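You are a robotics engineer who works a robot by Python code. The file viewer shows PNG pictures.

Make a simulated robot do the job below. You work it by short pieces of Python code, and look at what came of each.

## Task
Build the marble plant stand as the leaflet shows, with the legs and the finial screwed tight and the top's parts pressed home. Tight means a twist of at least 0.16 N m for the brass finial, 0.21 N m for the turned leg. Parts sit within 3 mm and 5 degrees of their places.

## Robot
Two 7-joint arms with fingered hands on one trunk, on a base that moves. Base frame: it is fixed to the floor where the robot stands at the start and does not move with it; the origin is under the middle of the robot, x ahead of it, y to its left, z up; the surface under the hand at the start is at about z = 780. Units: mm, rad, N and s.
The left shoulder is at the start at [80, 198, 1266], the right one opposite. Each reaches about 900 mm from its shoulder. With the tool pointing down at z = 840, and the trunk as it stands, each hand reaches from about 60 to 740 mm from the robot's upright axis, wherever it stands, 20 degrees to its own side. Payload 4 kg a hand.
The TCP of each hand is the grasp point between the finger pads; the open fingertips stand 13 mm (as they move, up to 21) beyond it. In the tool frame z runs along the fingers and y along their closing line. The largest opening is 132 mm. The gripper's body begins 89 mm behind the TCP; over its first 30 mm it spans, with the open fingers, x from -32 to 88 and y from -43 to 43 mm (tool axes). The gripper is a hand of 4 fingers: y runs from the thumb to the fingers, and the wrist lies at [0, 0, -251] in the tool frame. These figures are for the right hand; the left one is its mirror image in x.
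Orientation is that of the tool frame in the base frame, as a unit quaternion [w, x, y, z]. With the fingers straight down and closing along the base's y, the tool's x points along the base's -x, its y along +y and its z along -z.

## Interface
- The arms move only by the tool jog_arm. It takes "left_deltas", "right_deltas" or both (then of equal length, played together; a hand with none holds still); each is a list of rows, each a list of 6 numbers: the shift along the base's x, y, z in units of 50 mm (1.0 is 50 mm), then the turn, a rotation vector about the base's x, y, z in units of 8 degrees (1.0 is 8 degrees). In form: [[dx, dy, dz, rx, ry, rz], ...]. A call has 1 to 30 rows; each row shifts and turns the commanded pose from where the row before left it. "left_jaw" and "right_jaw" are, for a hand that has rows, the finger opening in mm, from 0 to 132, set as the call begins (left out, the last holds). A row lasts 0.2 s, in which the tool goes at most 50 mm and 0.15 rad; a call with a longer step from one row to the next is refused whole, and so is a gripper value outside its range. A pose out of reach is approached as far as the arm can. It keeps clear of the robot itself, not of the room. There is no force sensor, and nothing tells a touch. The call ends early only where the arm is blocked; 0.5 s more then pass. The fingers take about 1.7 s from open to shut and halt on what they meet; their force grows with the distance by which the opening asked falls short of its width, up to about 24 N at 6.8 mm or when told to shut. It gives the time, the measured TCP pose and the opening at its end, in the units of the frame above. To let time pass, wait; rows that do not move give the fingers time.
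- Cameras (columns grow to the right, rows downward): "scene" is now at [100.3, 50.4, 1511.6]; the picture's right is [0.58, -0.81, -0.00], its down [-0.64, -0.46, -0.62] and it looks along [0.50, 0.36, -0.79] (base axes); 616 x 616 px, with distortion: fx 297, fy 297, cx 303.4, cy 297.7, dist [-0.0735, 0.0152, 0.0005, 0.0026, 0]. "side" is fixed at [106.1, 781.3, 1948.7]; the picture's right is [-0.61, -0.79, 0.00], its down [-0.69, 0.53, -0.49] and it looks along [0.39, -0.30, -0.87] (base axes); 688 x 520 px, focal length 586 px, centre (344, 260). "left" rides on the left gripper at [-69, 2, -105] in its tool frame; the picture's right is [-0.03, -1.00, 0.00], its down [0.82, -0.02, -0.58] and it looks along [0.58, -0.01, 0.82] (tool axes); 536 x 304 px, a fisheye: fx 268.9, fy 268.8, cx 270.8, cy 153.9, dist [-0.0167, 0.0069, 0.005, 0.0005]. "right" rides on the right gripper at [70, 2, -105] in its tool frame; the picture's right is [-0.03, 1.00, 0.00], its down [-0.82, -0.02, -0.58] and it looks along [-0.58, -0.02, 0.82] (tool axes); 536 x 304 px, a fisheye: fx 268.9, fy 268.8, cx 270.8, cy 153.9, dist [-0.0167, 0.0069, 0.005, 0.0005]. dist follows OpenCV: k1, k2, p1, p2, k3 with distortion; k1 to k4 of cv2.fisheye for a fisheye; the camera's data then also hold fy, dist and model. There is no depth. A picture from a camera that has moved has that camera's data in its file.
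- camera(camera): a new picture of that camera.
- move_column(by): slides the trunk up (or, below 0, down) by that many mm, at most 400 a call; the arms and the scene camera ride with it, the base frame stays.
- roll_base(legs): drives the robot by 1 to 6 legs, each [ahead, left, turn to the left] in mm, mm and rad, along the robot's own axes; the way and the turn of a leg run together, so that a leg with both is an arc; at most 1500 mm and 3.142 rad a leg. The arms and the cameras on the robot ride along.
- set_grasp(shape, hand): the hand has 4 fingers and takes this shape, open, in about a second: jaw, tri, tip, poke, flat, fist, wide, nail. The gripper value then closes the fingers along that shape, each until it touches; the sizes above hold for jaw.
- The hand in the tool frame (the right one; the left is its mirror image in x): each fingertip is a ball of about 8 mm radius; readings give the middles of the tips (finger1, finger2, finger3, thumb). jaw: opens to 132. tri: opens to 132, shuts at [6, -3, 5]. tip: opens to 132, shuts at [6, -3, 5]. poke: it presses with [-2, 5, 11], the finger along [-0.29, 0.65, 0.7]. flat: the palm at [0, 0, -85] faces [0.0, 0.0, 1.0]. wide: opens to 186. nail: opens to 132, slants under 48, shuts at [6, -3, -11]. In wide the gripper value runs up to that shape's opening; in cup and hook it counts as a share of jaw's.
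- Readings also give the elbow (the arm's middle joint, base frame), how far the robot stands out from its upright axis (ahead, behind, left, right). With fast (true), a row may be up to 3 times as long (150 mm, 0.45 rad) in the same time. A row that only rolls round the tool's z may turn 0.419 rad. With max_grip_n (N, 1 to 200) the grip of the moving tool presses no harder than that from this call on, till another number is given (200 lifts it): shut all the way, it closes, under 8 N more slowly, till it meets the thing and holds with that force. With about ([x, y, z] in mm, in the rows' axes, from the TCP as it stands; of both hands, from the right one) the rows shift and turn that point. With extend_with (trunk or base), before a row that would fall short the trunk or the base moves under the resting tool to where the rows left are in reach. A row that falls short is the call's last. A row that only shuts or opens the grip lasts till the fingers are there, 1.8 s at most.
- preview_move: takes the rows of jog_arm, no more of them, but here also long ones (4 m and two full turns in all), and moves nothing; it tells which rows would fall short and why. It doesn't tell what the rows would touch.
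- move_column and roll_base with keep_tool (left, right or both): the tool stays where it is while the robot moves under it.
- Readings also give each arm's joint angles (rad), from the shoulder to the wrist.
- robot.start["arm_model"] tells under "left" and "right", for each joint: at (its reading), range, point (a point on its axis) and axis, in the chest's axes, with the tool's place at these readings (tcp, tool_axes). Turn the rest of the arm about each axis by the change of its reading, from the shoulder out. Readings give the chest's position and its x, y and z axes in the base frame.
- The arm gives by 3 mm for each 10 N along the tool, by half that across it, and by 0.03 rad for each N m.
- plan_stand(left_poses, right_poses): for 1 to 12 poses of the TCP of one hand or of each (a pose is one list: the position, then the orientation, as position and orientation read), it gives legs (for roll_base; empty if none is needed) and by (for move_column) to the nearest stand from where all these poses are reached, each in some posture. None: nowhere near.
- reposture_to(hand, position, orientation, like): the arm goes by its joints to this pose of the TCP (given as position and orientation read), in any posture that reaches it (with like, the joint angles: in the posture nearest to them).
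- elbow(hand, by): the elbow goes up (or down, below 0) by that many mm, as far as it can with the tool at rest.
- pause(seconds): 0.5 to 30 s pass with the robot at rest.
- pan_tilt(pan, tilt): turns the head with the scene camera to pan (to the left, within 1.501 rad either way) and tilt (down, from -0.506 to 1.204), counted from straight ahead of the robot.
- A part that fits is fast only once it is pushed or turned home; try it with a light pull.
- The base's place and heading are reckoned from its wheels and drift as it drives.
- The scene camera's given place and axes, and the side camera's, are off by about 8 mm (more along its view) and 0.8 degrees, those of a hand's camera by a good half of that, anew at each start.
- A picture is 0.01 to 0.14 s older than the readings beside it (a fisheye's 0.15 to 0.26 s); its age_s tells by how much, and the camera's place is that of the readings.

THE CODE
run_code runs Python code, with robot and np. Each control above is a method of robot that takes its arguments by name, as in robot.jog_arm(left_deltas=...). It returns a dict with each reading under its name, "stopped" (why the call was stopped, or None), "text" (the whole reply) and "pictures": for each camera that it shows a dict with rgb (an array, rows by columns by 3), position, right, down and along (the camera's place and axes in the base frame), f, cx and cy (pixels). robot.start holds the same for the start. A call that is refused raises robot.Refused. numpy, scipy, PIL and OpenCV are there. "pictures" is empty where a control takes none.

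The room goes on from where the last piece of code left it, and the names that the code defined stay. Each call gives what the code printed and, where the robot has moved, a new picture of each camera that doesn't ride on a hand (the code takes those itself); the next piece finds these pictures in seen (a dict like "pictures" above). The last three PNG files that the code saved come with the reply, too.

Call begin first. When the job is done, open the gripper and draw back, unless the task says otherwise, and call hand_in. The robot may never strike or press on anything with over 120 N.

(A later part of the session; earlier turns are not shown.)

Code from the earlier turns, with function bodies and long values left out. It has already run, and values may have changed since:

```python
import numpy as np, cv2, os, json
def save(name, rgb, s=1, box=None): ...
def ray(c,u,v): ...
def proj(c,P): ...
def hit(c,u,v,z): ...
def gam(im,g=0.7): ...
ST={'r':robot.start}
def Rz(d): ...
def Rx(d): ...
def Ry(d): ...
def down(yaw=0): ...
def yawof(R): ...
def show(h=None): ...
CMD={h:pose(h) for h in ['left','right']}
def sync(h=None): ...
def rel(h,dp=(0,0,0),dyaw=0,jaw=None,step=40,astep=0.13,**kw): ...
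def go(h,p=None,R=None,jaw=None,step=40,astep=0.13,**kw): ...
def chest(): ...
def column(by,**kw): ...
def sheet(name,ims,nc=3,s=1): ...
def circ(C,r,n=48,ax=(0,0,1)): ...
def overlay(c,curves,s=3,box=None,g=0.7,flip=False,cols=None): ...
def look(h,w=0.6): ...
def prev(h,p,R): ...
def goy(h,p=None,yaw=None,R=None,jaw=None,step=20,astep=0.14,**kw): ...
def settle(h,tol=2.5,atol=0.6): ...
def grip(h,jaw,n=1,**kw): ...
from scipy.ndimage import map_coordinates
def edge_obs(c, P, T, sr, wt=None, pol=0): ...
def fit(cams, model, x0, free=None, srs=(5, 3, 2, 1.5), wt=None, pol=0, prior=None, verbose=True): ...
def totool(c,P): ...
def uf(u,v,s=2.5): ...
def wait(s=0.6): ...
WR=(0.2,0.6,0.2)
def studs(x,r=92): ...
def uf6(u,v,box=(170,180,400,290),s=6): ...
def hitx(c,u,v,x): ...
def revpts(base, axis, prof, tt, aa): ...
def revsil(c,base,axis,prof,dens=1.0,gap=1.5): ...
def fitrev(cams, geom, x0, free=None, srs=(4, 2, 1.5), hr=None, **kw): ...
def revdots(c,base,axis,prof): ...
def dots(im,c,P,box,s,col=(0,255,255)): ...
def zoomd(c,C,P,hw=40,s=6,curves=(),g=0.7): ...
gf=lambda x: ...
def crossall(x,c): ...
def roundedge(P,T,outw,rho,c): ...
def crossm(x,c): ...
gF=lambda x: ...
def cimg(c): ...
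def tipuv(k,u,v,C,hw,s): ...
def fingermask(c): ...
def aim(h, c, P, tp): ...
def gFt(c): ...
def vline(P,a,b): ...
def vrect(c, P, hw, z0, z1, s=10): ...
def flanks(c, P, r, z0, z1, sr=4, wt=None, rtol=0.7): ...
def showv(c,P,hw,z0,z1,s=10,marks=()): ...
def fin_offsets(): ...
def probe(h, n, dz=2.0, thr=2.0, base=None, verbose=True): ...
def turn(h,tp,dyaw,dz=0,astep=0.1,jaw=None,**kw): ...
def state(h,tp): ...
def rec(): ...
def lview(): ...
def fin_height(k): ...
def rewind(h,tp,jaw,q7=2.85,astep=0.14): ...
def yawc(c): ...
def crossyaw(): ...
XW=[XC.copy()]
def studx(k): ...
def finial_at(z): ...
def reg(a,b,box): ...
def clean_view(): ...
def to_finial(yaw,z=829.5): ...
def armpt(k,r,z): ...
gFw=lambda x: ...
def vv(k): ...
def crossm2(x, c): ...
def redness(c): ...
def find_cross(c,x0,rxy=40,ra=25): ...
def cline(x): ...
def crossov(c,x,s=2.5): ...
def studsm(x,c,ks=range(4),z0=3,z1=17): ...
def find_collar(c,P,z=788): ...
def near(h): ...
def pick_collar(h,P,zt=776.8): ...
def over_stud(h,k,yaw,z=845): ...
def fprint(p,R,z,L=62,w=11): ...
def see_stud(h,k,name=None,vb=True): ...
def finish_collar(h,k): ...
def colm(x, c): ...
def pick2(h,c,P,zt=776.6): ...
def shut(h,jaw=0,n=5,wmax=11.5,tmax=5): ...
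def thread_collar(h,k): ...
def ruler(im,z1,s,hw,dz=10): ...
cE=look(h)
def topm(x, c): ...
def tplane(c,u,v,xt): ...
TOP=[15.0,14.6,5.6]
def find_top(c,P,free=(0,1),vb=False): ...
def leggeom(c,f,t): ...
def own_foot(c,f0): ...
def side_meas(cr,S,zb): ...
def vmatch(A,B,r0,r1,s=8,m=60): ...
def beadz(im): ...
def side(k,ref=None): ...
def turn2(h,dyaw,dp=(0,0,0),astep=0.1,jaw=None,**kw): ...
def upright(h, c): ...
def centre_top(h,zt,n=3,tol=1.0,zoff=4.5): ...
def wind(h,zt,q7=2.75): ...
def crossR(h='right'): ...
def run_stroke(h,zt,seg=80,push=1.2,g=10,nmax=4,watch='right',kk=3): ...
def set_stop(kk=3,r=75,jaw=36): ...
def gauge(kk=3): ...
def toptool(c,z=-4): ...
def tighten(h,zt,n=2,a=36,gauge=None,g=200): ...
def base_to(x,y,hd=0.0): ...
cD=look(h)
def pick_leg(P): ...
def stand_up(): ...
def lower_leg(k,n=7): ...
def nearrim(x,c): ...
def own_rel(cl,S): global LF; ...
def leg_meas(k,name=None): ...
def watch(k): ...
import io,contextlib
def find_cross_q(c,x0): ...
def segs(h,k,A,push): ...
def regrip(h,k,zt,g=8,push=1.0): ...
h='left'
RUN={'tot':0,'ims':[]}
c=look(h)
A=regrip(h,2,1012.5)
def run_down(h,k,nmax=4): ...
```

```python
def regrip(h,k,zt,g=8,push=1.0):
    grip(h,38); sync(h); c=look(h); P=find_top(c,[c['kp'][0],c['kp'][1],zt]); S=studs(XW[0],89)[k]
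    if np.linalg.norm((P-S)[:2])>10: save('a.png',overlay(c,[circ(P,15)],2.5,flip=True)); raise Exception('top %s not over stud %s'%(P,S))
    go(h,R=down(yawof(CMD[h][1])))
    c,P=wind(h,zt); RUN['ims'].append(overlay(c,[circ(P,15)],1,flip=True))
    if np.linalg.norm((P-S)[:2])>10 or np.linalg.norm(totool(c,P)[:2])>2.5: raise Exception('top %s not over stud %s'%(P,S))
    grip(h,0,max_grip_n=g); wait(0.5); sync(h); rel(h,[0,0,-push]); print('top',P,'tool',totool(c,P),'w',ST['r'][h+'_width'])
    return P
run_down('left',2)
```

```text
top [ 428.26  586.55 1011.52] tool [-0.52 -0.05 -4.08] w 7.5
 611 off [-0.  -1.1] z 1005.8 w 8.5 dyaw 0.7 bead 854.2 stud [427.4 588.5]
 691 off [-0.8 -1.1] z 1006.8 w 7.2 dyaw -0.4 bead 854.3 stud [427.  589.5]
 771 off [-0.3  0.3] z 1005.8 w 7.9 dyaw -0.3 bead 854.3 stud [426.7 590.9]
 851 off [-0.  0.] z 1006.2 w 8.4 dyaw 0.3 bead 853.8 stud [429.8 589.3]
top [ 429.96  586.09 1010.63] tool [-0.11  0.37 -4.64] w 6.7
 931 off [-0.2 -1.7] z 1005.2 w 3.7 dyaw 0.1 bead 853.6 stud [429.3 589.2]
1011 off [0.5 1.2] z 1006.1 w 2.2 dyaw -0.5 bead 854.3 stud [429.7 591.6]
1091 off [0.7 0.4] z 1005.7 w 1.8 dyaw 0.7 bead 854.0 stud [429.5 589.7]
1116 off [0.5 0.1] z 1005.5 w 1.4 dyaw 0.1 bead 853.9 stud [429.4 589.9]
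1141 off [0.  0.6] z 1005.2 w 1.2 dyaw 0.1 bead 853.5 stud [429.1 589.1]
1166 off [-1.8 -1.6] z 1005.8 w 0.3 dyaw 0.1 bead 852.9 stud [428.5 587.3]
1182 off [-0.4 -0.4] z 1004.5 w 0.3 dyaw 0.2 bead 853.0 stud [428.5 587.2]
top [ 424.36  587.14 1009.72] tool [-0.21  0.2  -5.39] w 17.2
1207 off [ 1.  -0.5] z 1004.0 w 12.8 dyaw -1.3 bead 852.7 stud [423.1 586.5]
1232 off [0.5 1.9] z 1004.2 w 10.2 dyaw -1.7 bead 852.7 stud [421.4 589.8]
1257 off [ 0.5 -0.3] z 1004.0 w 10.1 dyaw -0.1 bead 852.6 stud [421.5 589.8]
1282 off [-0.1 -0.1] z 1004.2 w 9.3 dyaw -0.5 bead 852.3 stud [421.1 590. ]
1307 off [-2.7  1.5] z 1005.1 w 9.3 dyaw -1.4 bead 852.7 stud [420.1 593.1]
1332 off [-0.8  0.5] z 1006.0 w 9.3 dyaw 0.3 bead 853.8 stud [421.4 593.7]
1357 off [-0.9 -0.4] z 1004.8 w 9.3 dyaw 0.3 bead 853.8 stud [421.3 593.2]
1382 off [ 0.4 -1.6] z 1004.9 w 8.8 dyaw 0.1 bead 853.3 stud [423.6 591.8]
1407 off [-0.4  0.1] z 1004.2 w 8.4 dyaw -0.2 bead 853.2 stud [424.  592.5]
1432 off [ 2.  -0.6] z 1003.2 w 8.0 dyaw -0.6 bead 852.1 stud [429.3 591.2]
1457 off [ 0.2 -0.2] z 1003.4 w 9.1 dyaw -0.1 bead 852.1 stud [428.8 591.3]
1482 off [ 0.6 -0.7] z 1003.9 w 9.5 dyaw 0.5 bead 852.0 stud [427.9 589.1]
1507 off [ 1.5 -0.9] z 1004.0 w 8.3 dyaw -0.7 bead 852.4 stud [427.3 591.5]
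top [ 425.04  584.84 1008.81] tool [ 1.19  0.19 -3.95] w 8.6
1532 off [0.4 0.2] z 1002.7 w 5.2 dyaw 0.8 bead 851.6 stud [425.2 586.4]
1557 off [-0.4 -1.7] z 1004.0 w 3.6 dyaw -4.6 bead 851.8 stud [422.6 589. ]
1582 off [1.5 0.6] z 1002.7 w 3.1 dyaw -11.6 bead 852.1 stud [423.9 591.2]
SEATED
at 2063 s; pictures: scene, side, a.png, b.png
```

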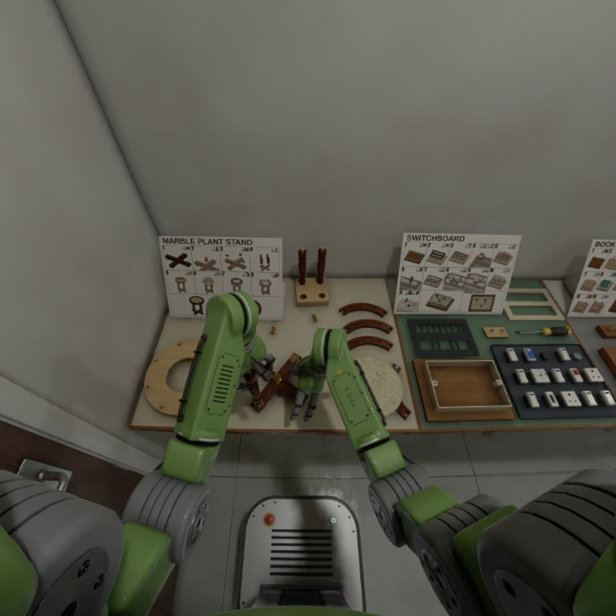

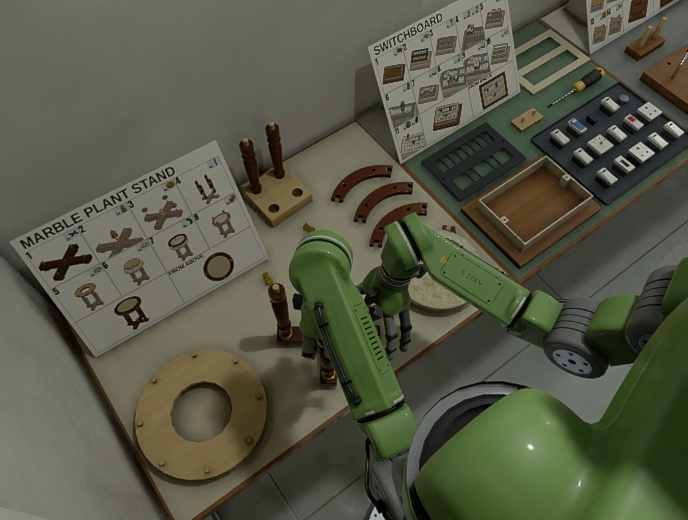

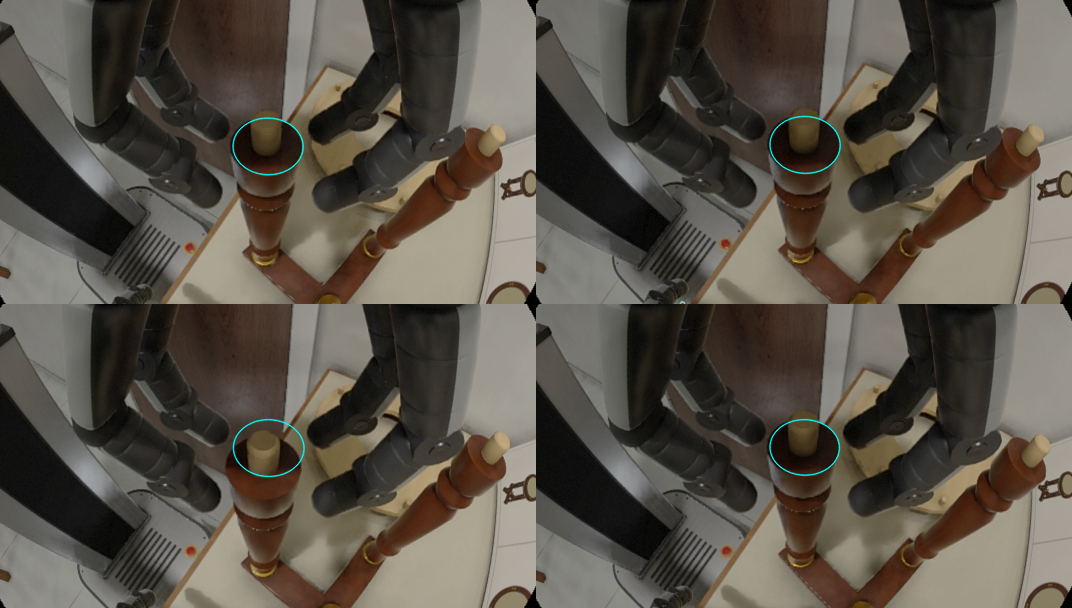

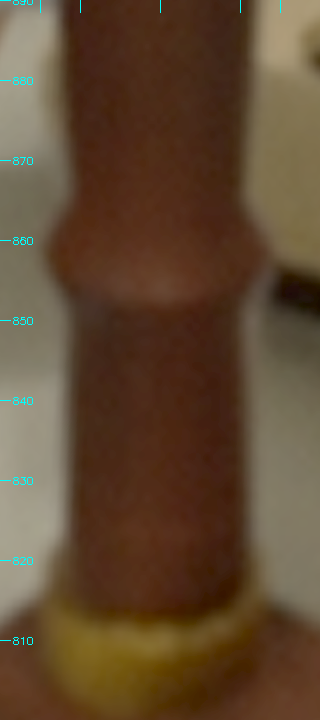

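```python
def top_search(c,P,R=18):
    im=cv2.GaussianBlur(c['rgb'].astype(np.float32),(0,0),0.8)+1.5; gr=im[...,1]/im[...,0]; br=im[...,2]/im[...,0]
    ten=((gr>0.64)&(gr<0.9)&(br<0.62)).astype(np.float32); dr=(gr<0.64).astype(np.float32)
    a=np.arctan2(c['position'][1]-P[1],c['position'][0]-P[0]); u=np.array([np.cos(a),np.sin(a),0]); v=np.array([-u[1],u[0],0]); Z=np.array([0,0,1.])
    T=[4.5*(np.cos(t)*u+np.sin(t)*v)+z*Z for t in np.linspace(-1.2,1.2,5) for z in (2,5,8,11,13)]+[r*(np.cos(t)*u+np.sin(t)*v)+14*Z for t in np.linspace(0,6.28,9)[:-1] for r in (2,4.3)]
    D=[r*(np.cos(t)*u+np.sin(t)*v) for t in np.linspace(-2.0,2.0,15) for r in (7.5,10,13.3)]
    g=np.arange(-R,R+.1,1.0); G=np.stack(np.meshgrid(g,g,indexing='ij'),-1).reshape(-1,2); G=np.c_[G,np.zeros(len(G))]+P
    def sc(m,Q):
        uv=proj(c,G[:,None]+np.array(Q)[None]); return map_coordinates(m,[uv[...,1],uv[...,0]],order=1,mode='nearest').mean(1)
    s=sc(ten,T)+sc(dr,D); w=np.clip(s-(s.max()-0.06),0,None); i=s.argmax(); w*=np.linalg.norm(G-G[i],axis=1)<4
    return (G*w[:,None]).sum(0)/w.sum(),s.max()
def find_top(c,P,free=(0,1),vb=False,R=18):
    P0,s=top_search(c,np.array(P,float),R); y=fit([c],topm,[*P0,*TOP],free=list(free),srs=(4,2.5,1.5),verbose=False)[:3]
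    if vb: print('search',P0,'score %.2f'%s,'fit',y)
    if s<1.25: save('a.png',overlay(c,[circ(y,15)],2.5,flip=True)); raise Exception('no leg top (score %.2f)'%s)
    return y if np.linalg.norm((y-P0)[:2])<3 else P0
h='left'; c=look(h); P=find_top(c,[c['kp'][0]+8,c['kp'][1]-6,1008],vb=True); find_top(cD,[835,446,976.6],vb=True); find_top(cE,[822,390,976.6],vb=True); find_top(cE,[900,390,976.6],vb=True)
print(XW[0],studs(XW[0],89))
rel(h,[0,0,45],step=6); c=look(h); P=find_top(c,P,vb=True); P1=find_top(c,studs(XW[0],89)[1]+[0,0,199],vb=True); save('a.png',overlay(c,[circ(P,15),circ(P1,15)],2.5,flip=True))
```

```text
search [ 423.99  587.96 1008.  ] score 1.85 fit [ 423.98  588.18 1008.  ]
search [825.05 454.63 976.6 ] score 2.00 fit [825.3  454.76 976.6 ]
search [832.41 382.37 976.6 ] score 2.00 fit [832.35 382.45 976.6 ]
search [900.64 387.57 976.6 ] score 1.97 fit [900.63 387.39 976.6 ]
[495.98 538.93 809.   -35.93 108.83  16.97  20.  ] [array([568.05, 486.7 , 809.  ]), array([548.21, 610.99, 809.  ]), array([423.92, 591.15, 809.  ]), array([443.76, 466.86, 809.  ])]
search [ 422.64  587.58 1008.  ] score 2.00 fit [ 423.05  587.64 1008.  ]
search [ 547.06  608.34 1008.  ] score 1.55 fit [ 547.14  608.85 1008.  ]
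at 2066 s; pictures: scene, side, a.png
```

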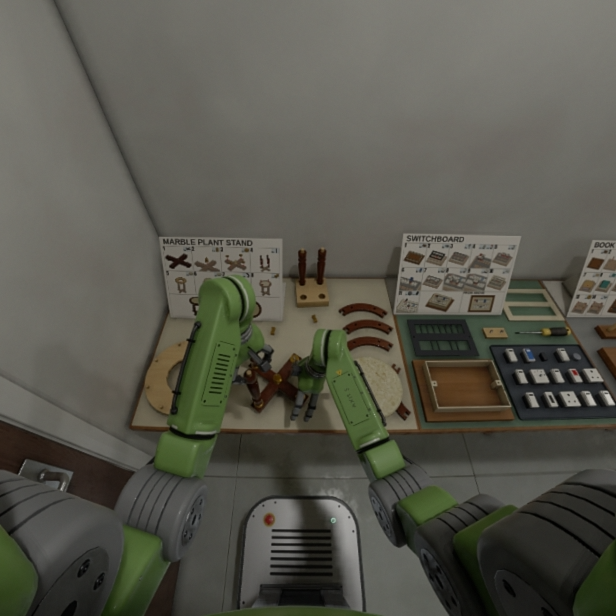

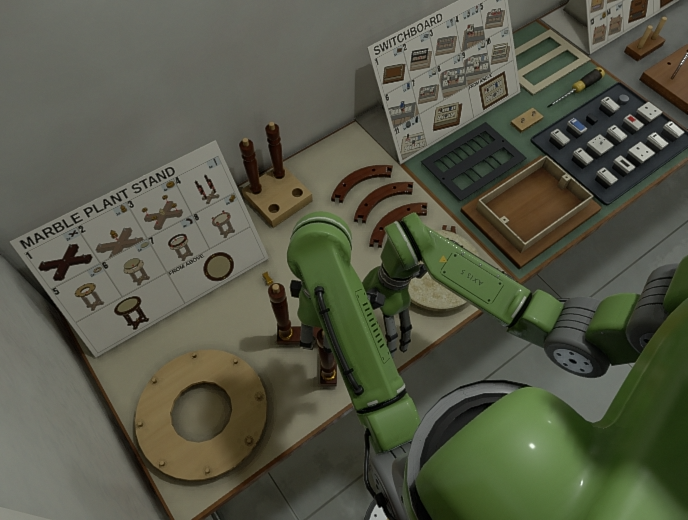

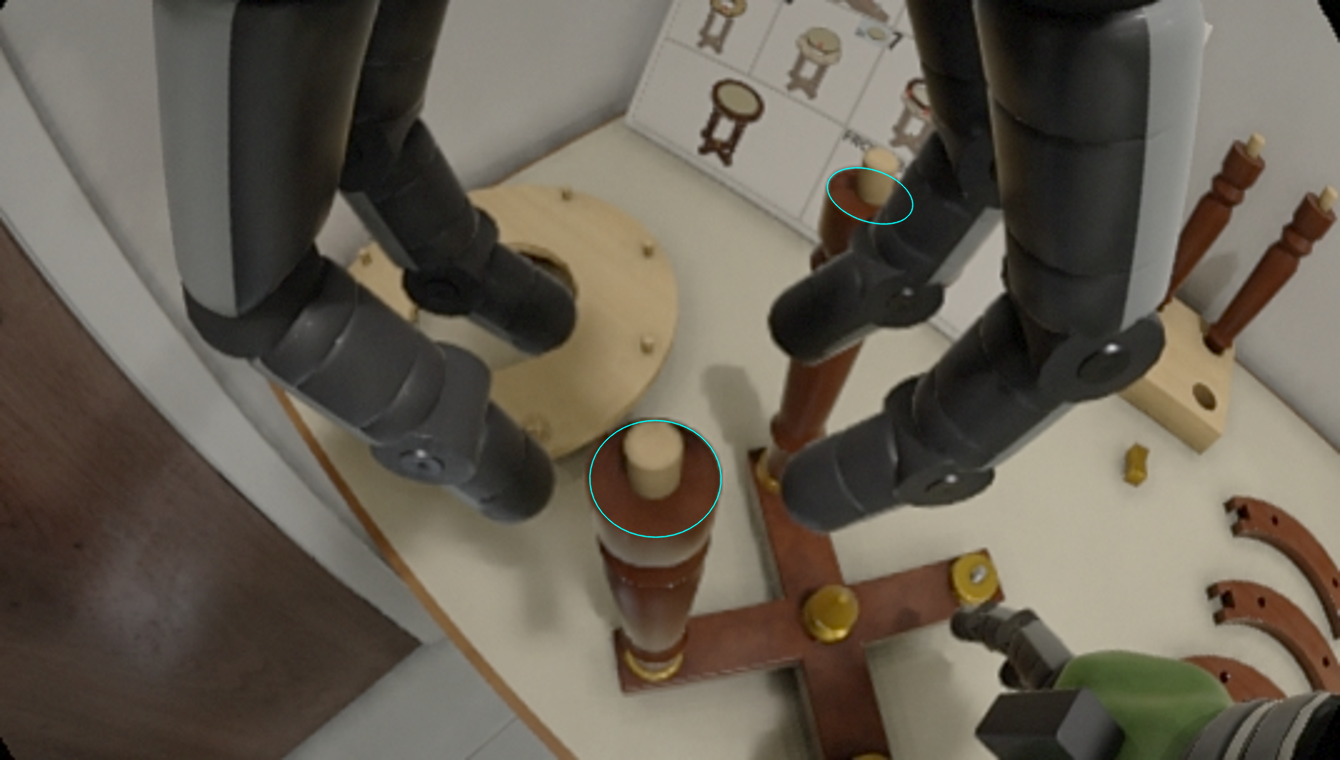

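```python
def to_rack(by=290):
    sync(); p=CMD['right'][0]; b=ST['r']['robot x, y, heading']
    goy('right',[p[0],p[1]-60,935],90,step=10,astep=0.08); goy('right',[b[0]+445,b[1]-290,1000],60,step=18)
    p=CMD['left'][0]; goy('left',[p[0],p[1],1054],step=6); goy('left',[b[0]+520,b[1]+110,1054],180,jaw=40,step=12)
    base_to(212,by); column(1392-chest()[0][2])
to_rack(285)
h='left'; goy(h,[830,450,1016],180,jaw=30,step=10); settle(h); cD=look(h); show()
P=find_top(cD,[900,454,976.6],vb=True); save('a.png',overlay(cD,[circ(P,15)],2.5,flip=True))
prev(h,[P[0],P[1],1016],down(180)); prev(h,[P[0],P[1],970],down(180))
```

```text
base [213.9, 287.6, -0.0] None
left [ 830.2  450.1 1015.9] yaw -179.9 z [0.0, 0.0, -1.0] w 30.8 jaw q [-0.06, 0.36, 0.94, 0.52, 2.3, 2.29, 0.8]
right [659.4  -7.3 959.8] yaw 59.9 z [-0.003, -0.006, -1.0] w 130.6 jaw q [0.26, -0.28, 0.91, 1.36, 2.02, 2.66, -0.84]
base [213.7, 287.7, -0.0] chest [216.7, 285.8, 1395.8] t 2084.9 out [678.0, 275.0, 275.0, 379.0]
search [893.59 459.94 976.6 ] score 1.99 fit [893.81 459.86 976.6 ]
every row is in reach
left fingertips at the last pose, as now bent (base frame): [[876.0, 437.0, 1012.0], [912.0, 437.0, 1012.0], [912.0, 483.0, 1012.0], [876.0, 483.0, 1012.0]]
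every row is in reach
left fingertips at the last pose, as now bent (base frame): [[876.0, 437.0, 966.0], [912.0, 437.0, 966.0], [912.0, 483.0, 966.0], [876.0, 483.0, 966.0]]
at 2085 s; pictures: scene, side, a.png
```

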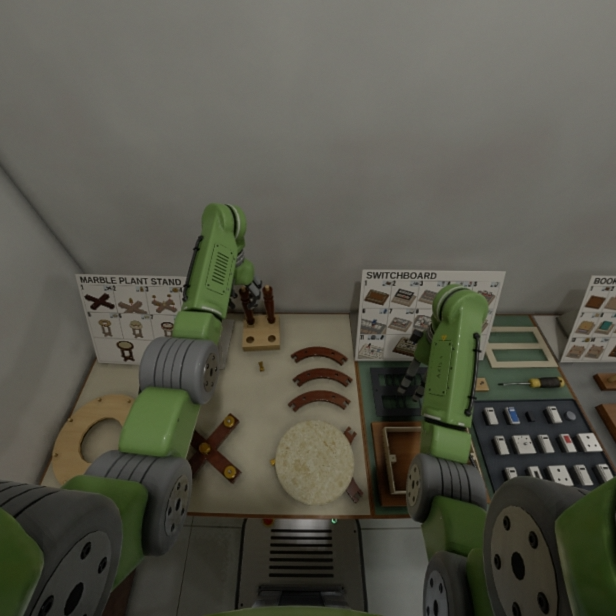

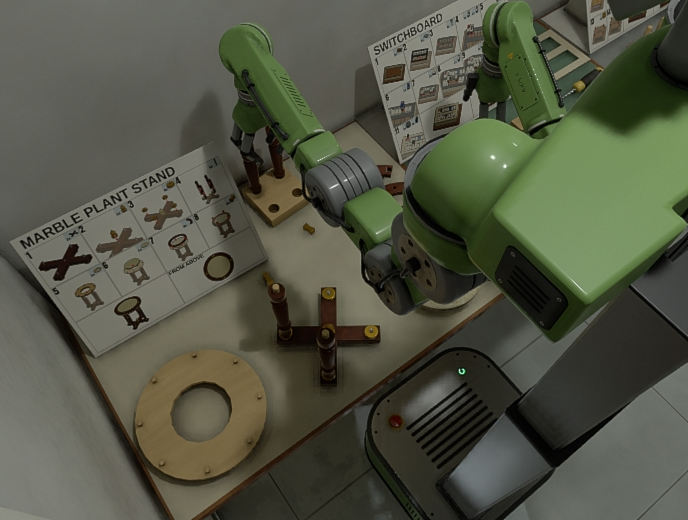

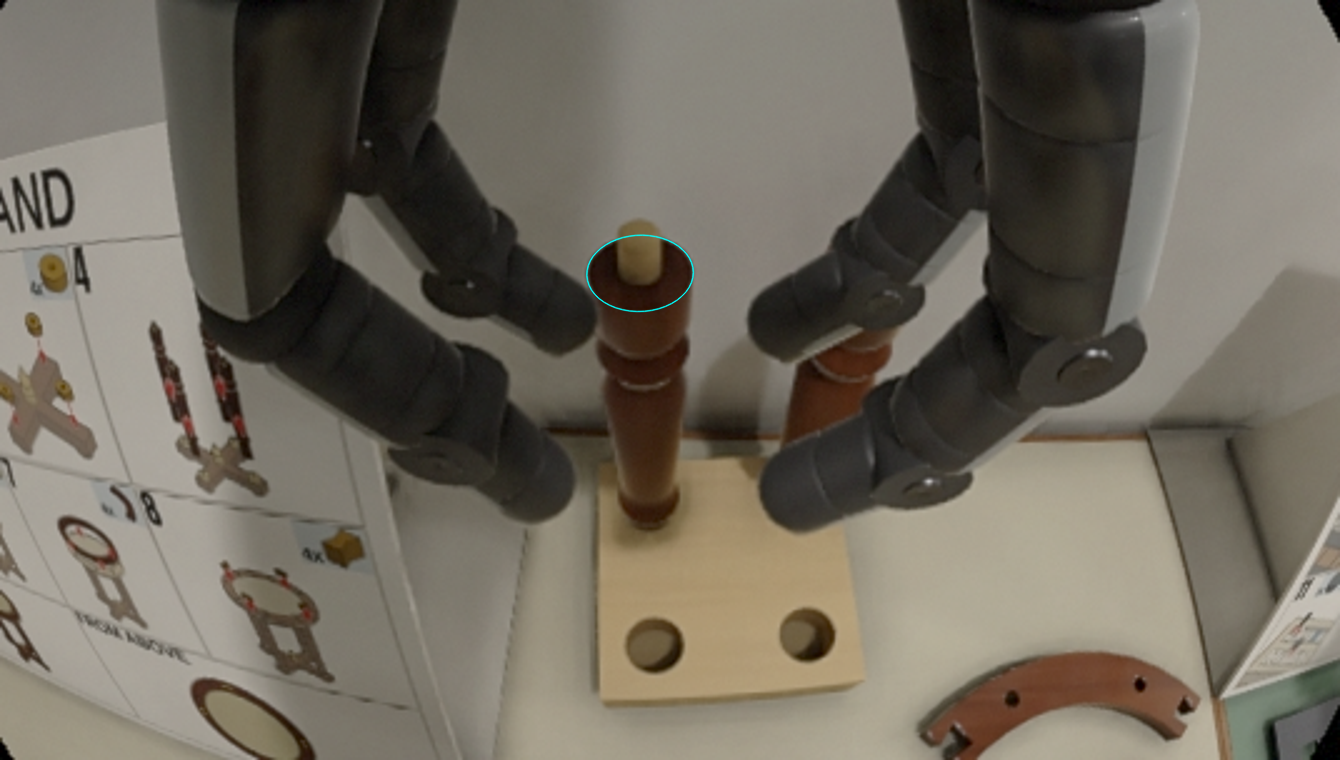

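```python
c=cD
print('table back edge',hit(c,*uf(560,430),780),hit(c,*uf(1000,437),780))
n=np.array([np.cos(np.radians(30)),0,-np.sin(np.radians(30))]); P0=np.array([737,532,780.])
for uv in ((455,740),(400,560),(335,240)):
    d=ray(c,*uf(*uv)); t=(P0-c['position'])@n/(d@n); print('leaflet edge',c['position']+t*d)
goy('left',R=Ry(-6)@down(180),astep=0.05); show()
```

```text
table back edge [956.51 514.63 780.  ] [956.3  244.75 780.  ]
leaflet edge [773.71 531.56 843.58]
leaflet edge [821.99 531.01 927.21]
leaflet edge [ 870.88  532.13 1011.89]
left [ 829.9  449.4 1017.5] yaw -179.9 z [0.102, 0.004, -0.995] w 30.8 jaw q [-0.07, 0.23, 1.0, 0.65, 2.34, 2.23, 0.84]
right [659.3  -7.3 959.9] yaw 59.9 z [-0.003, -0.006, -1.0] w 130.6 jaw q [0.26, -0.28, 0.91, 1.36, 2.02, 2.66, -0.84]
base [213.7, 287.7, -0.0] chest [216.3, 285.8, 1395.8] t 2085.7 out [650.0, 275.0, 275.0, 379.0]
at 2086 s; pictures: scene, side
```

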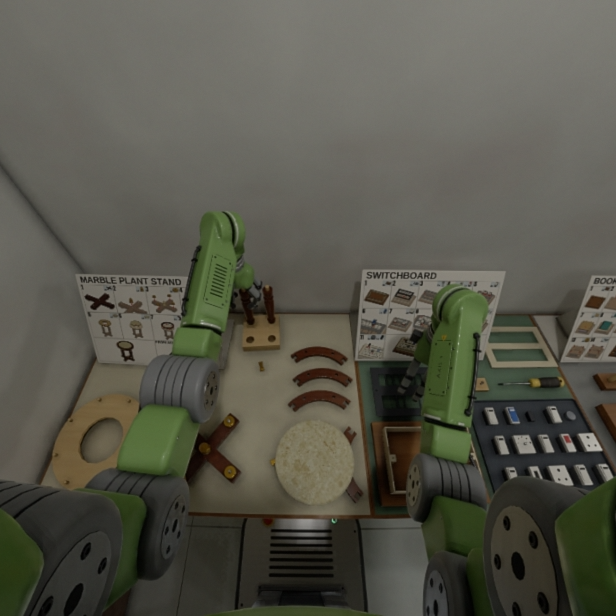

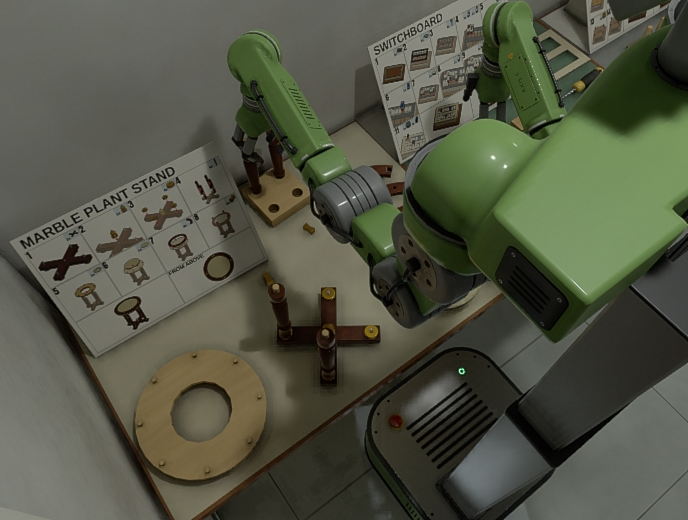

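```python
goy('left',R=Ry(-3.5)@down(180),astep=0.05)
LTOP=pick_leg(P); c=look('left'); LF=totool(c,c['kp']+c['kR']@LTOP-[0,0,190]); print(LTOP,LF); show()
```

```text
[895.23 460.5  976.6 ] [ -0.17   0.64 -40.47]
[894.44 459.98 976.6 ] [ -0.74  -0.59 -18.99]
[895.35 459.64 976.6 ] [ 1.23 -1.3  -5.27]
[894.39 460.74 976.6 ] [ 0.29  0.37 -5.83]
6.1 [[-17.9, 8.9, 5.1], [18.4, 6.5, 3.7], [18.0, -9.0, 4.9], [-19.1, -9.3, 4.0]]
held top [-3.24 -0.86 -8.36] 6.1 [ 894.31  460.54 1010.69]
[-3.24 -0.86 -8.36] [-14.57  -0.14 181.3 ]
left [ 894.7  460.2 1010.3] yaw -179.9 z [0.062, 0.004, -0.998] w 6.1 jaw q [-0.04, 0.68, 0.59, 0.47, 2.44, 2.06, 0.92]
right [658.4  -7.2 959.9] yaw 59.9 z [-0.003, -0.006, -1.0] w 130.6 jaw q [0.26, -0.28, 0.91, 1.36, 2.02, 2.66, -0.84]
base [213.7, 287.7, -0.0] chest [216.8, 286.2, 1394.9] t 2100.8 out [725.0, 275.0, 275.0, 379.0]
at 2101 s; pictures: scene, side, a.png
```

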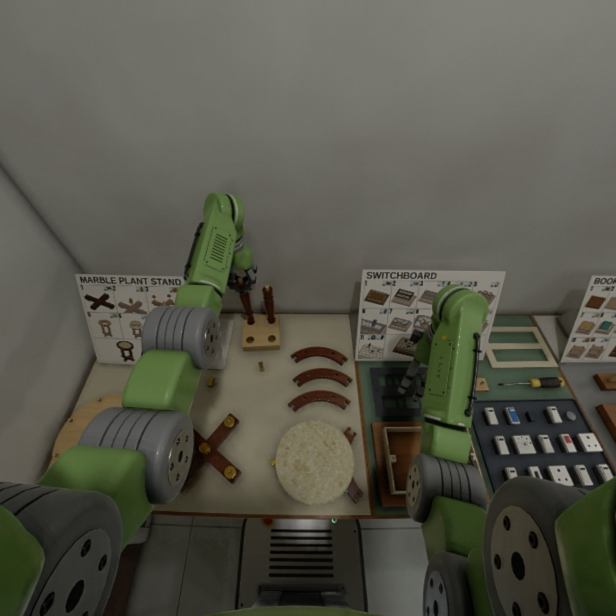

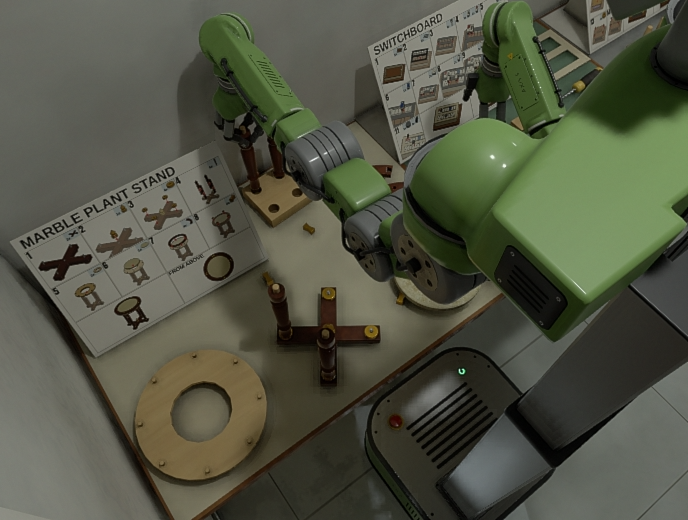

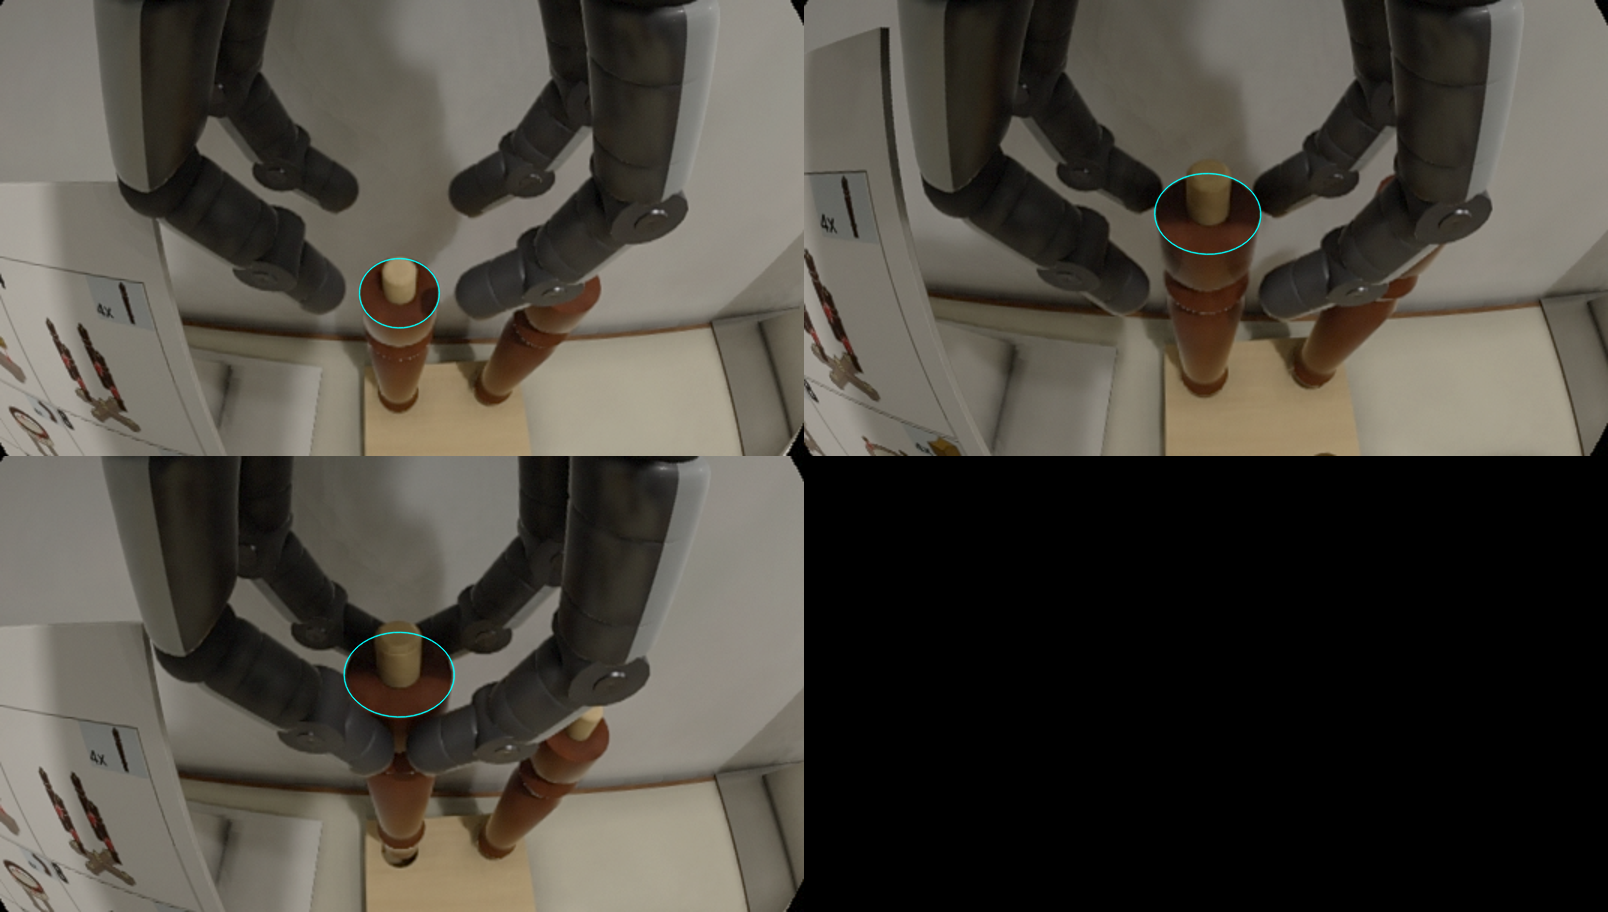

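```python
h='left'; LTOP=np.array([-0.4,-0.7,-4.6]); LF=np.array([-11.7,0,185.])
def bring_leg(k,bx,by):
    h='left'; S=studs(XW[0],89)[k]
    rel(h,[-75,-3,4],step=8); rel(h,[-50,-50,0],step=8); column(1430-chest()[0][2]); goy(h,[760,330,1042],step=8)
    base_to(bx,by); goy(h,[S[0],S[1],1042],step=8)
    goy('right',[S[0]+6,S[1]-240,950],90,step=15); goy('right',[S[0]+6,S[1]-165,905],R=Rx(8)@down(90),step=12,astep=0.08); goy('right',[S[0]+6,S[1]-120,875],R=Rx(15)@down(90),step=8,astep=0.06)
    cr=look('right'); cl=look('left'); x=find_cross(cr,XW[0]); XW[0]=x; xl=fit([cl],crossm2,x,free=[0,1,3],srs=(4,3,2,1.5),wt=WR); show()
    sheet('a.png',[crossov(cr,x),crossov(cl,xl)],1)
bring_leg(3,0,400); d,zb,lag,im=leg_meas(3,'b.png')
```

```text
base [0.5, 399.9, 0.01] None
fit [500.57 525.79 809.   -29.17 108.83  16.97  20.  ] n 37 med px 0.31
fit [501.82 530.24 809.   -30.32 108.83  16.97  20.  ] n 21 med px 0.32
left [ 445.1  466.6 1040.6] yaw -179.6 z [0.062, 0.004, -0.998] w 5.8 jaw q [-0.37, -0.47, 1.34, 1.12, 2.12, 2.52, 0.93]
right [452.4 345.7 874.5] yaw 90.4 z [-0.008, 0.257, -0.966] w 130.6 jaw q [-0.2, -0.11, 0.43, 1.38, 2.72, 2.03, -0.44]
base [0.7, 399.9, 0.01] chest [5.5, 400.2, 1429.6] t 2122.4 out [532.0, 275.0, 297.0, 278.0]
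d [-6.36 13.17] own-collar [-10.9   13.14] own-cross [-11.07  13.61] LF [-9.68  0.44] zb 855.5 lag [ 0.89 -0.01 -1.29] cross [499.57 525.14 809.43 -29.58]
at 2123 s; pictures: scene, side, a.png, b.png
```

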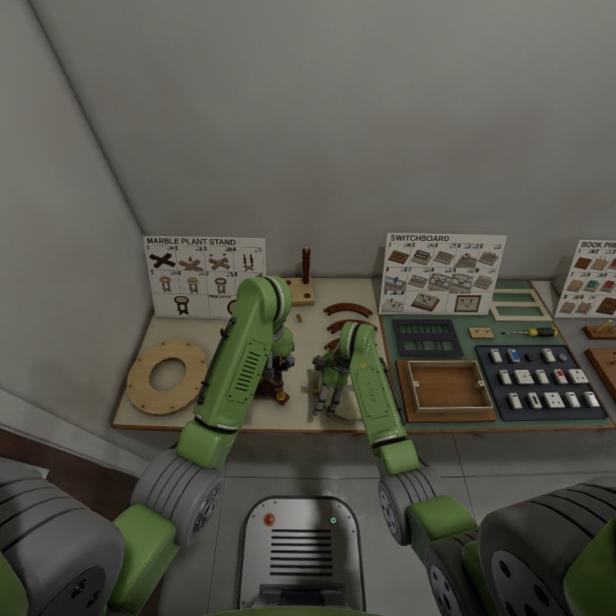

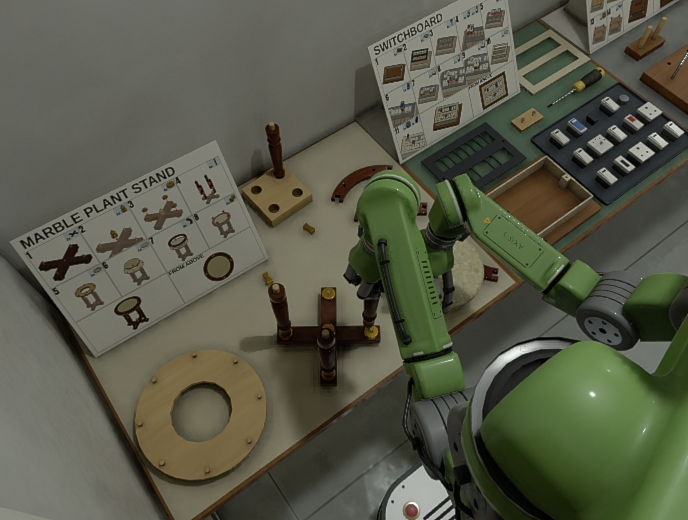

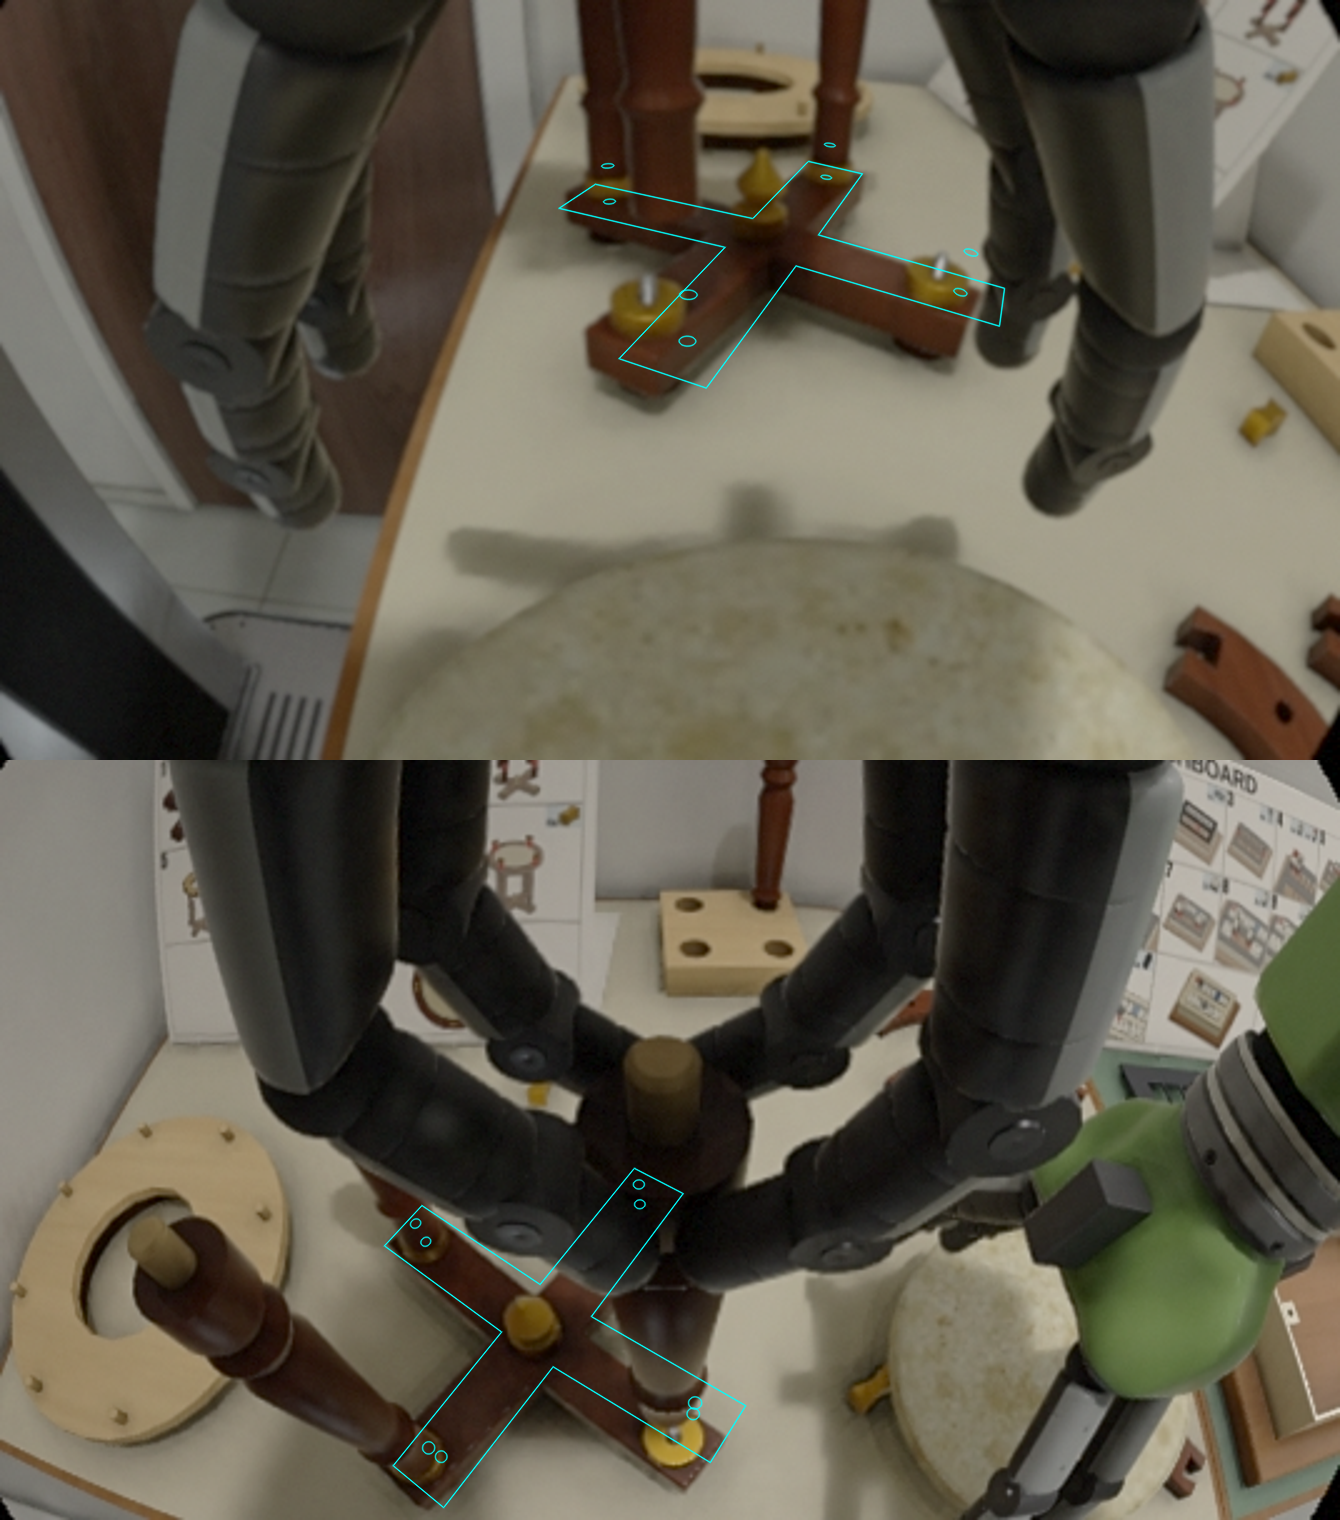

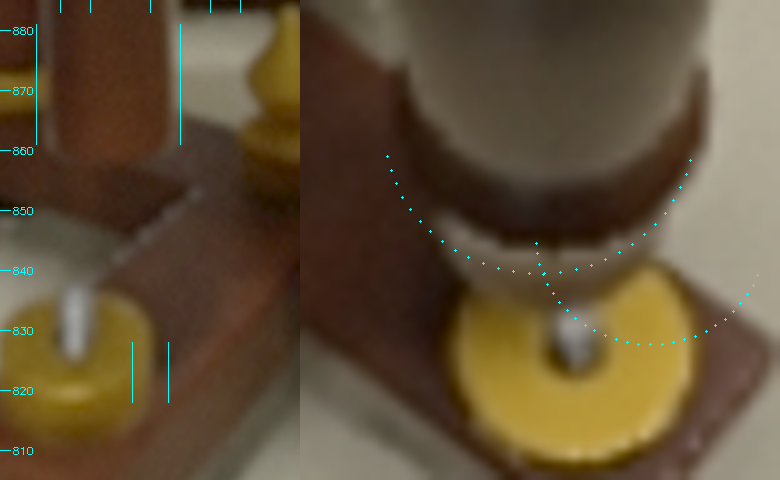

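```python
def cross_score(c,x):
    P,T=crossm2(x,c); q,n,ok,e=edge_obs(c,P,T,1.5,WR); r=((proj(c,P)-q)*n).sum(1)
    return float((ok*np.minimum(e/0.15,1)*np.exp(-(r/0.5)**2)).sum())
def cross_track(c,x0,pivot=None,angs=(0,),shifts=((0,0),),free=(0,1,3)):
    best=None
    for a in angs:
        for s in shifts:
            y=np.array(x0,float); y[:2]+=s
            if a: S=studs(y,89)[pivot]; y[:3]=S+Rz(a)@(y[:3]-S); y[3]+=a
            c.pop('_vis2',None); y=fit([c],crossm2,y,free=list(free),srs=(4,2.5,1.5),wt=WR,verbose=False); sc=cross_score(c,y)
            if best is None or sc>best[0]+0.5: best=(sc,y)
    c.pop('_vis2',None); return best[1],best[0]
SH=[(0,0)]+[(a,b) for a in (-5,0,5) for b in (-6,0,6) if a or b]
XW[0]=np.array([495.98,538.93,809,-35.93,108.83,16.97,20.])
cr=look('right'); cl=look('left'); x,s=cross_track(cr,XW[0],shifts=SH); xl,sl=cross_track(cl,XW[0],shifts=SH); print(x,s,xl,sl); XW[0]=x
sheet('a.png',[crossov(cr,x,1.5),crossov(cl,xl,1.5)],2)
LF=np.array([-6.,2.0,185.]); d,zb,lag,im=leg_meas(3); d,zb,lag,im=leg_meas(3,'b.png')
```

```text
[494.27 534.91 809.   -35.75 108.83  16.97  20.  ] 14.275035415737378 [494.9  534.64 809.   -35.61 108.83  16.97  20.  ] 21.751742418296445
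d [1.18 2.85] own-collar [6.4  2.88] own-cross [7.12 3.28] LF [-7.04  2.14] zb 855.6 lag [ 0.89 -0.01 -1.29] cross [494.11 541.32 806.58 -36.73]
d [6.11 2.9 ] own-collar [6.46 2.9 ] own-cross [6.27 3.16] LF [-7.03  2.14] zb 855.6 lag [ 0.89 -0.01 -1.29] cross [495.16 540.39 806.45 -35.83]
at 2125 s; pictures: scene, side, a.png, b.png
```

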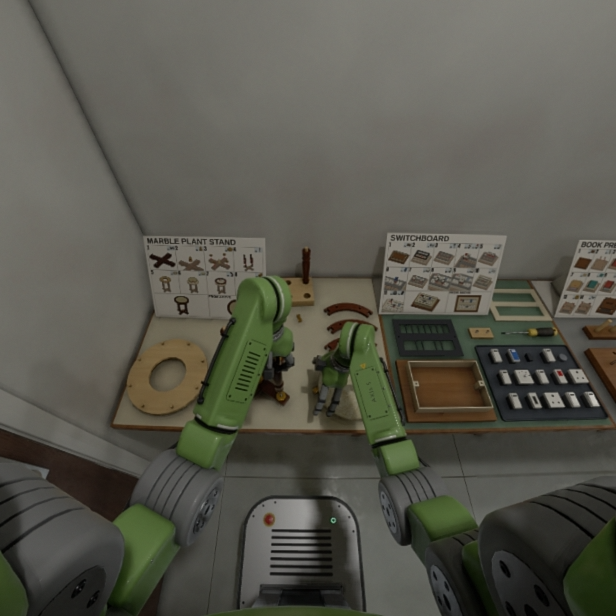

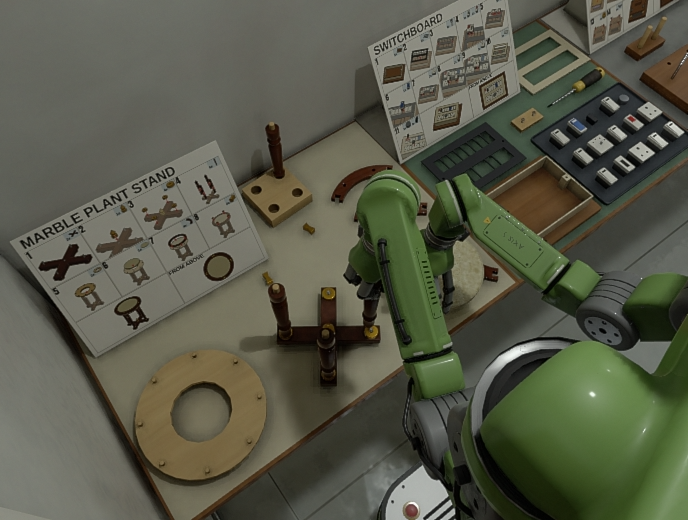

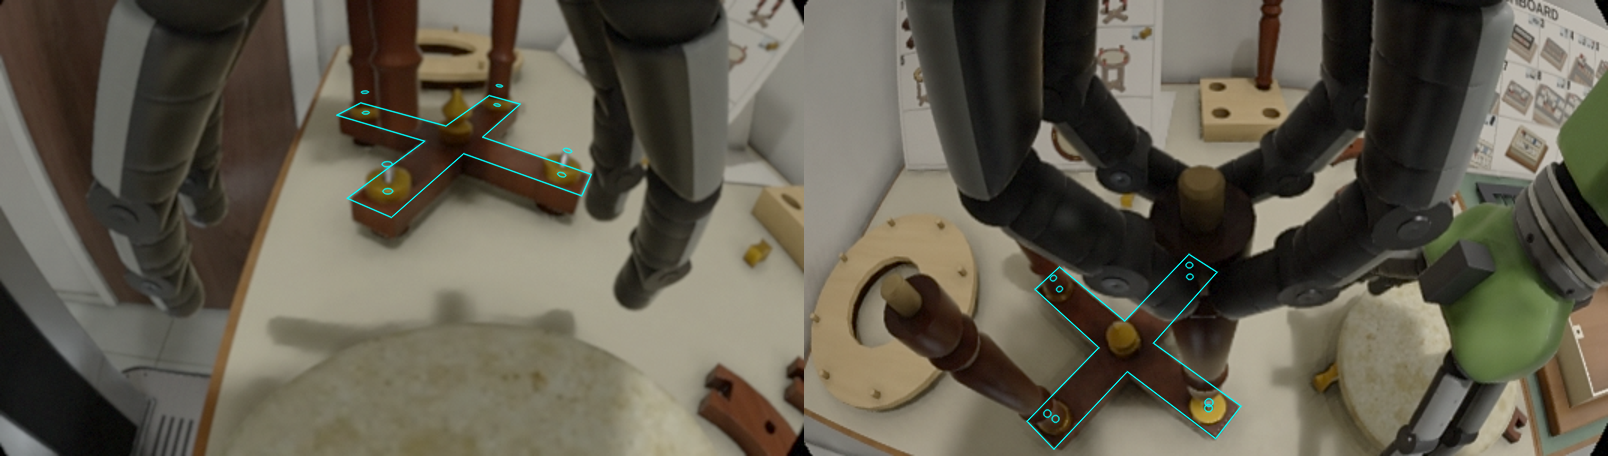

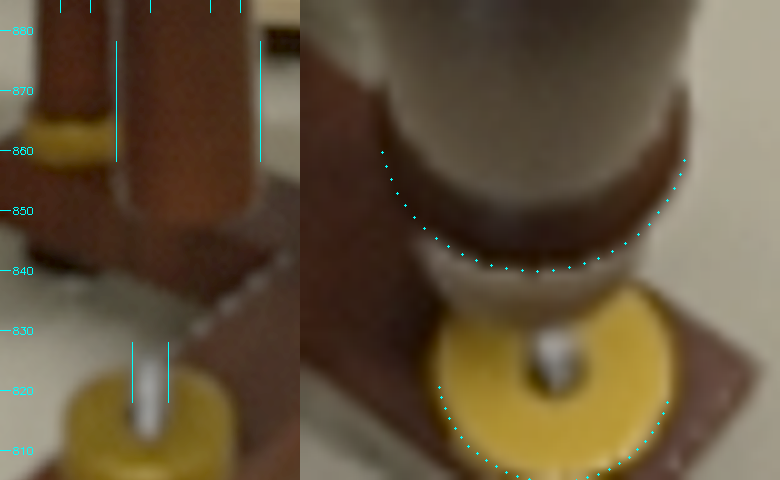

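```python
def align_leg(k):
    stand_up(); d,zb,lag,i1=leg_meas(k); ims=[]
    rel('left',[-d[0],-d[1],836-zb],step=4)
    for i in range(4):
        d,zb,lag,im=leg_meas(k); ims.append(im)
        if np.linalg.norm(d)<0.7: break
        if np.linalg.norm(d)>5: break
        rel('left',[-d[0]*0.7,-d[1]*0.7,-min(1.5,max(0,zb-832))],step=3)
    sheet('b.png',ims[-2:],2); return d
d=align_leg(3)
```

```text
tilt [ 0.63  1.52 -0.  ]
d [1.79 4.35] own-collar [1.85 4.35] own-cross [1.2  4.91] LF [-6.85  2.16] zb 856.1 lag [ 0.75  0.36 -0.76] cross [495.1  538.13 807.36 -35.76]
d [ 0.5  -4.42] own-collar [-7.41 -4.48] own-cross [ -6.51 -11.02] LF [-6.8   2.06] zb 835.0 lag [ 1.01  0.58 -1.79] cross [495.82 544.38 804.39 -35.82]
d [-0.32  1.89] own-collar [-0.2   1.89] own-cross [-1.08  1.99] LF [-6.83  2.11] zb 836.6 lag [ 1.15 -1.35  1.34] cross [495.72 543.5  804.87 -35.79]
d [1.54 0.84] own-collar [0.27 0.83] own-cross [0.11 1.55] LF [-6.81  2.09] zb 832.9 lag [ 1.17 -1.2  -0.89] cross [494.96 538.37 807.4  -35.85]
d [0.44 0.91] own-collar [-0.85  0.9 ] own-cross [-1.57  1.04] LF [-6.83  2.1 ] zb 831.7 lag [ 1.42  0.33 -1.18] cross [494.95 538.77 807.21 -35.75]
at 2134 s; pictures: scene, side, b.png
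```

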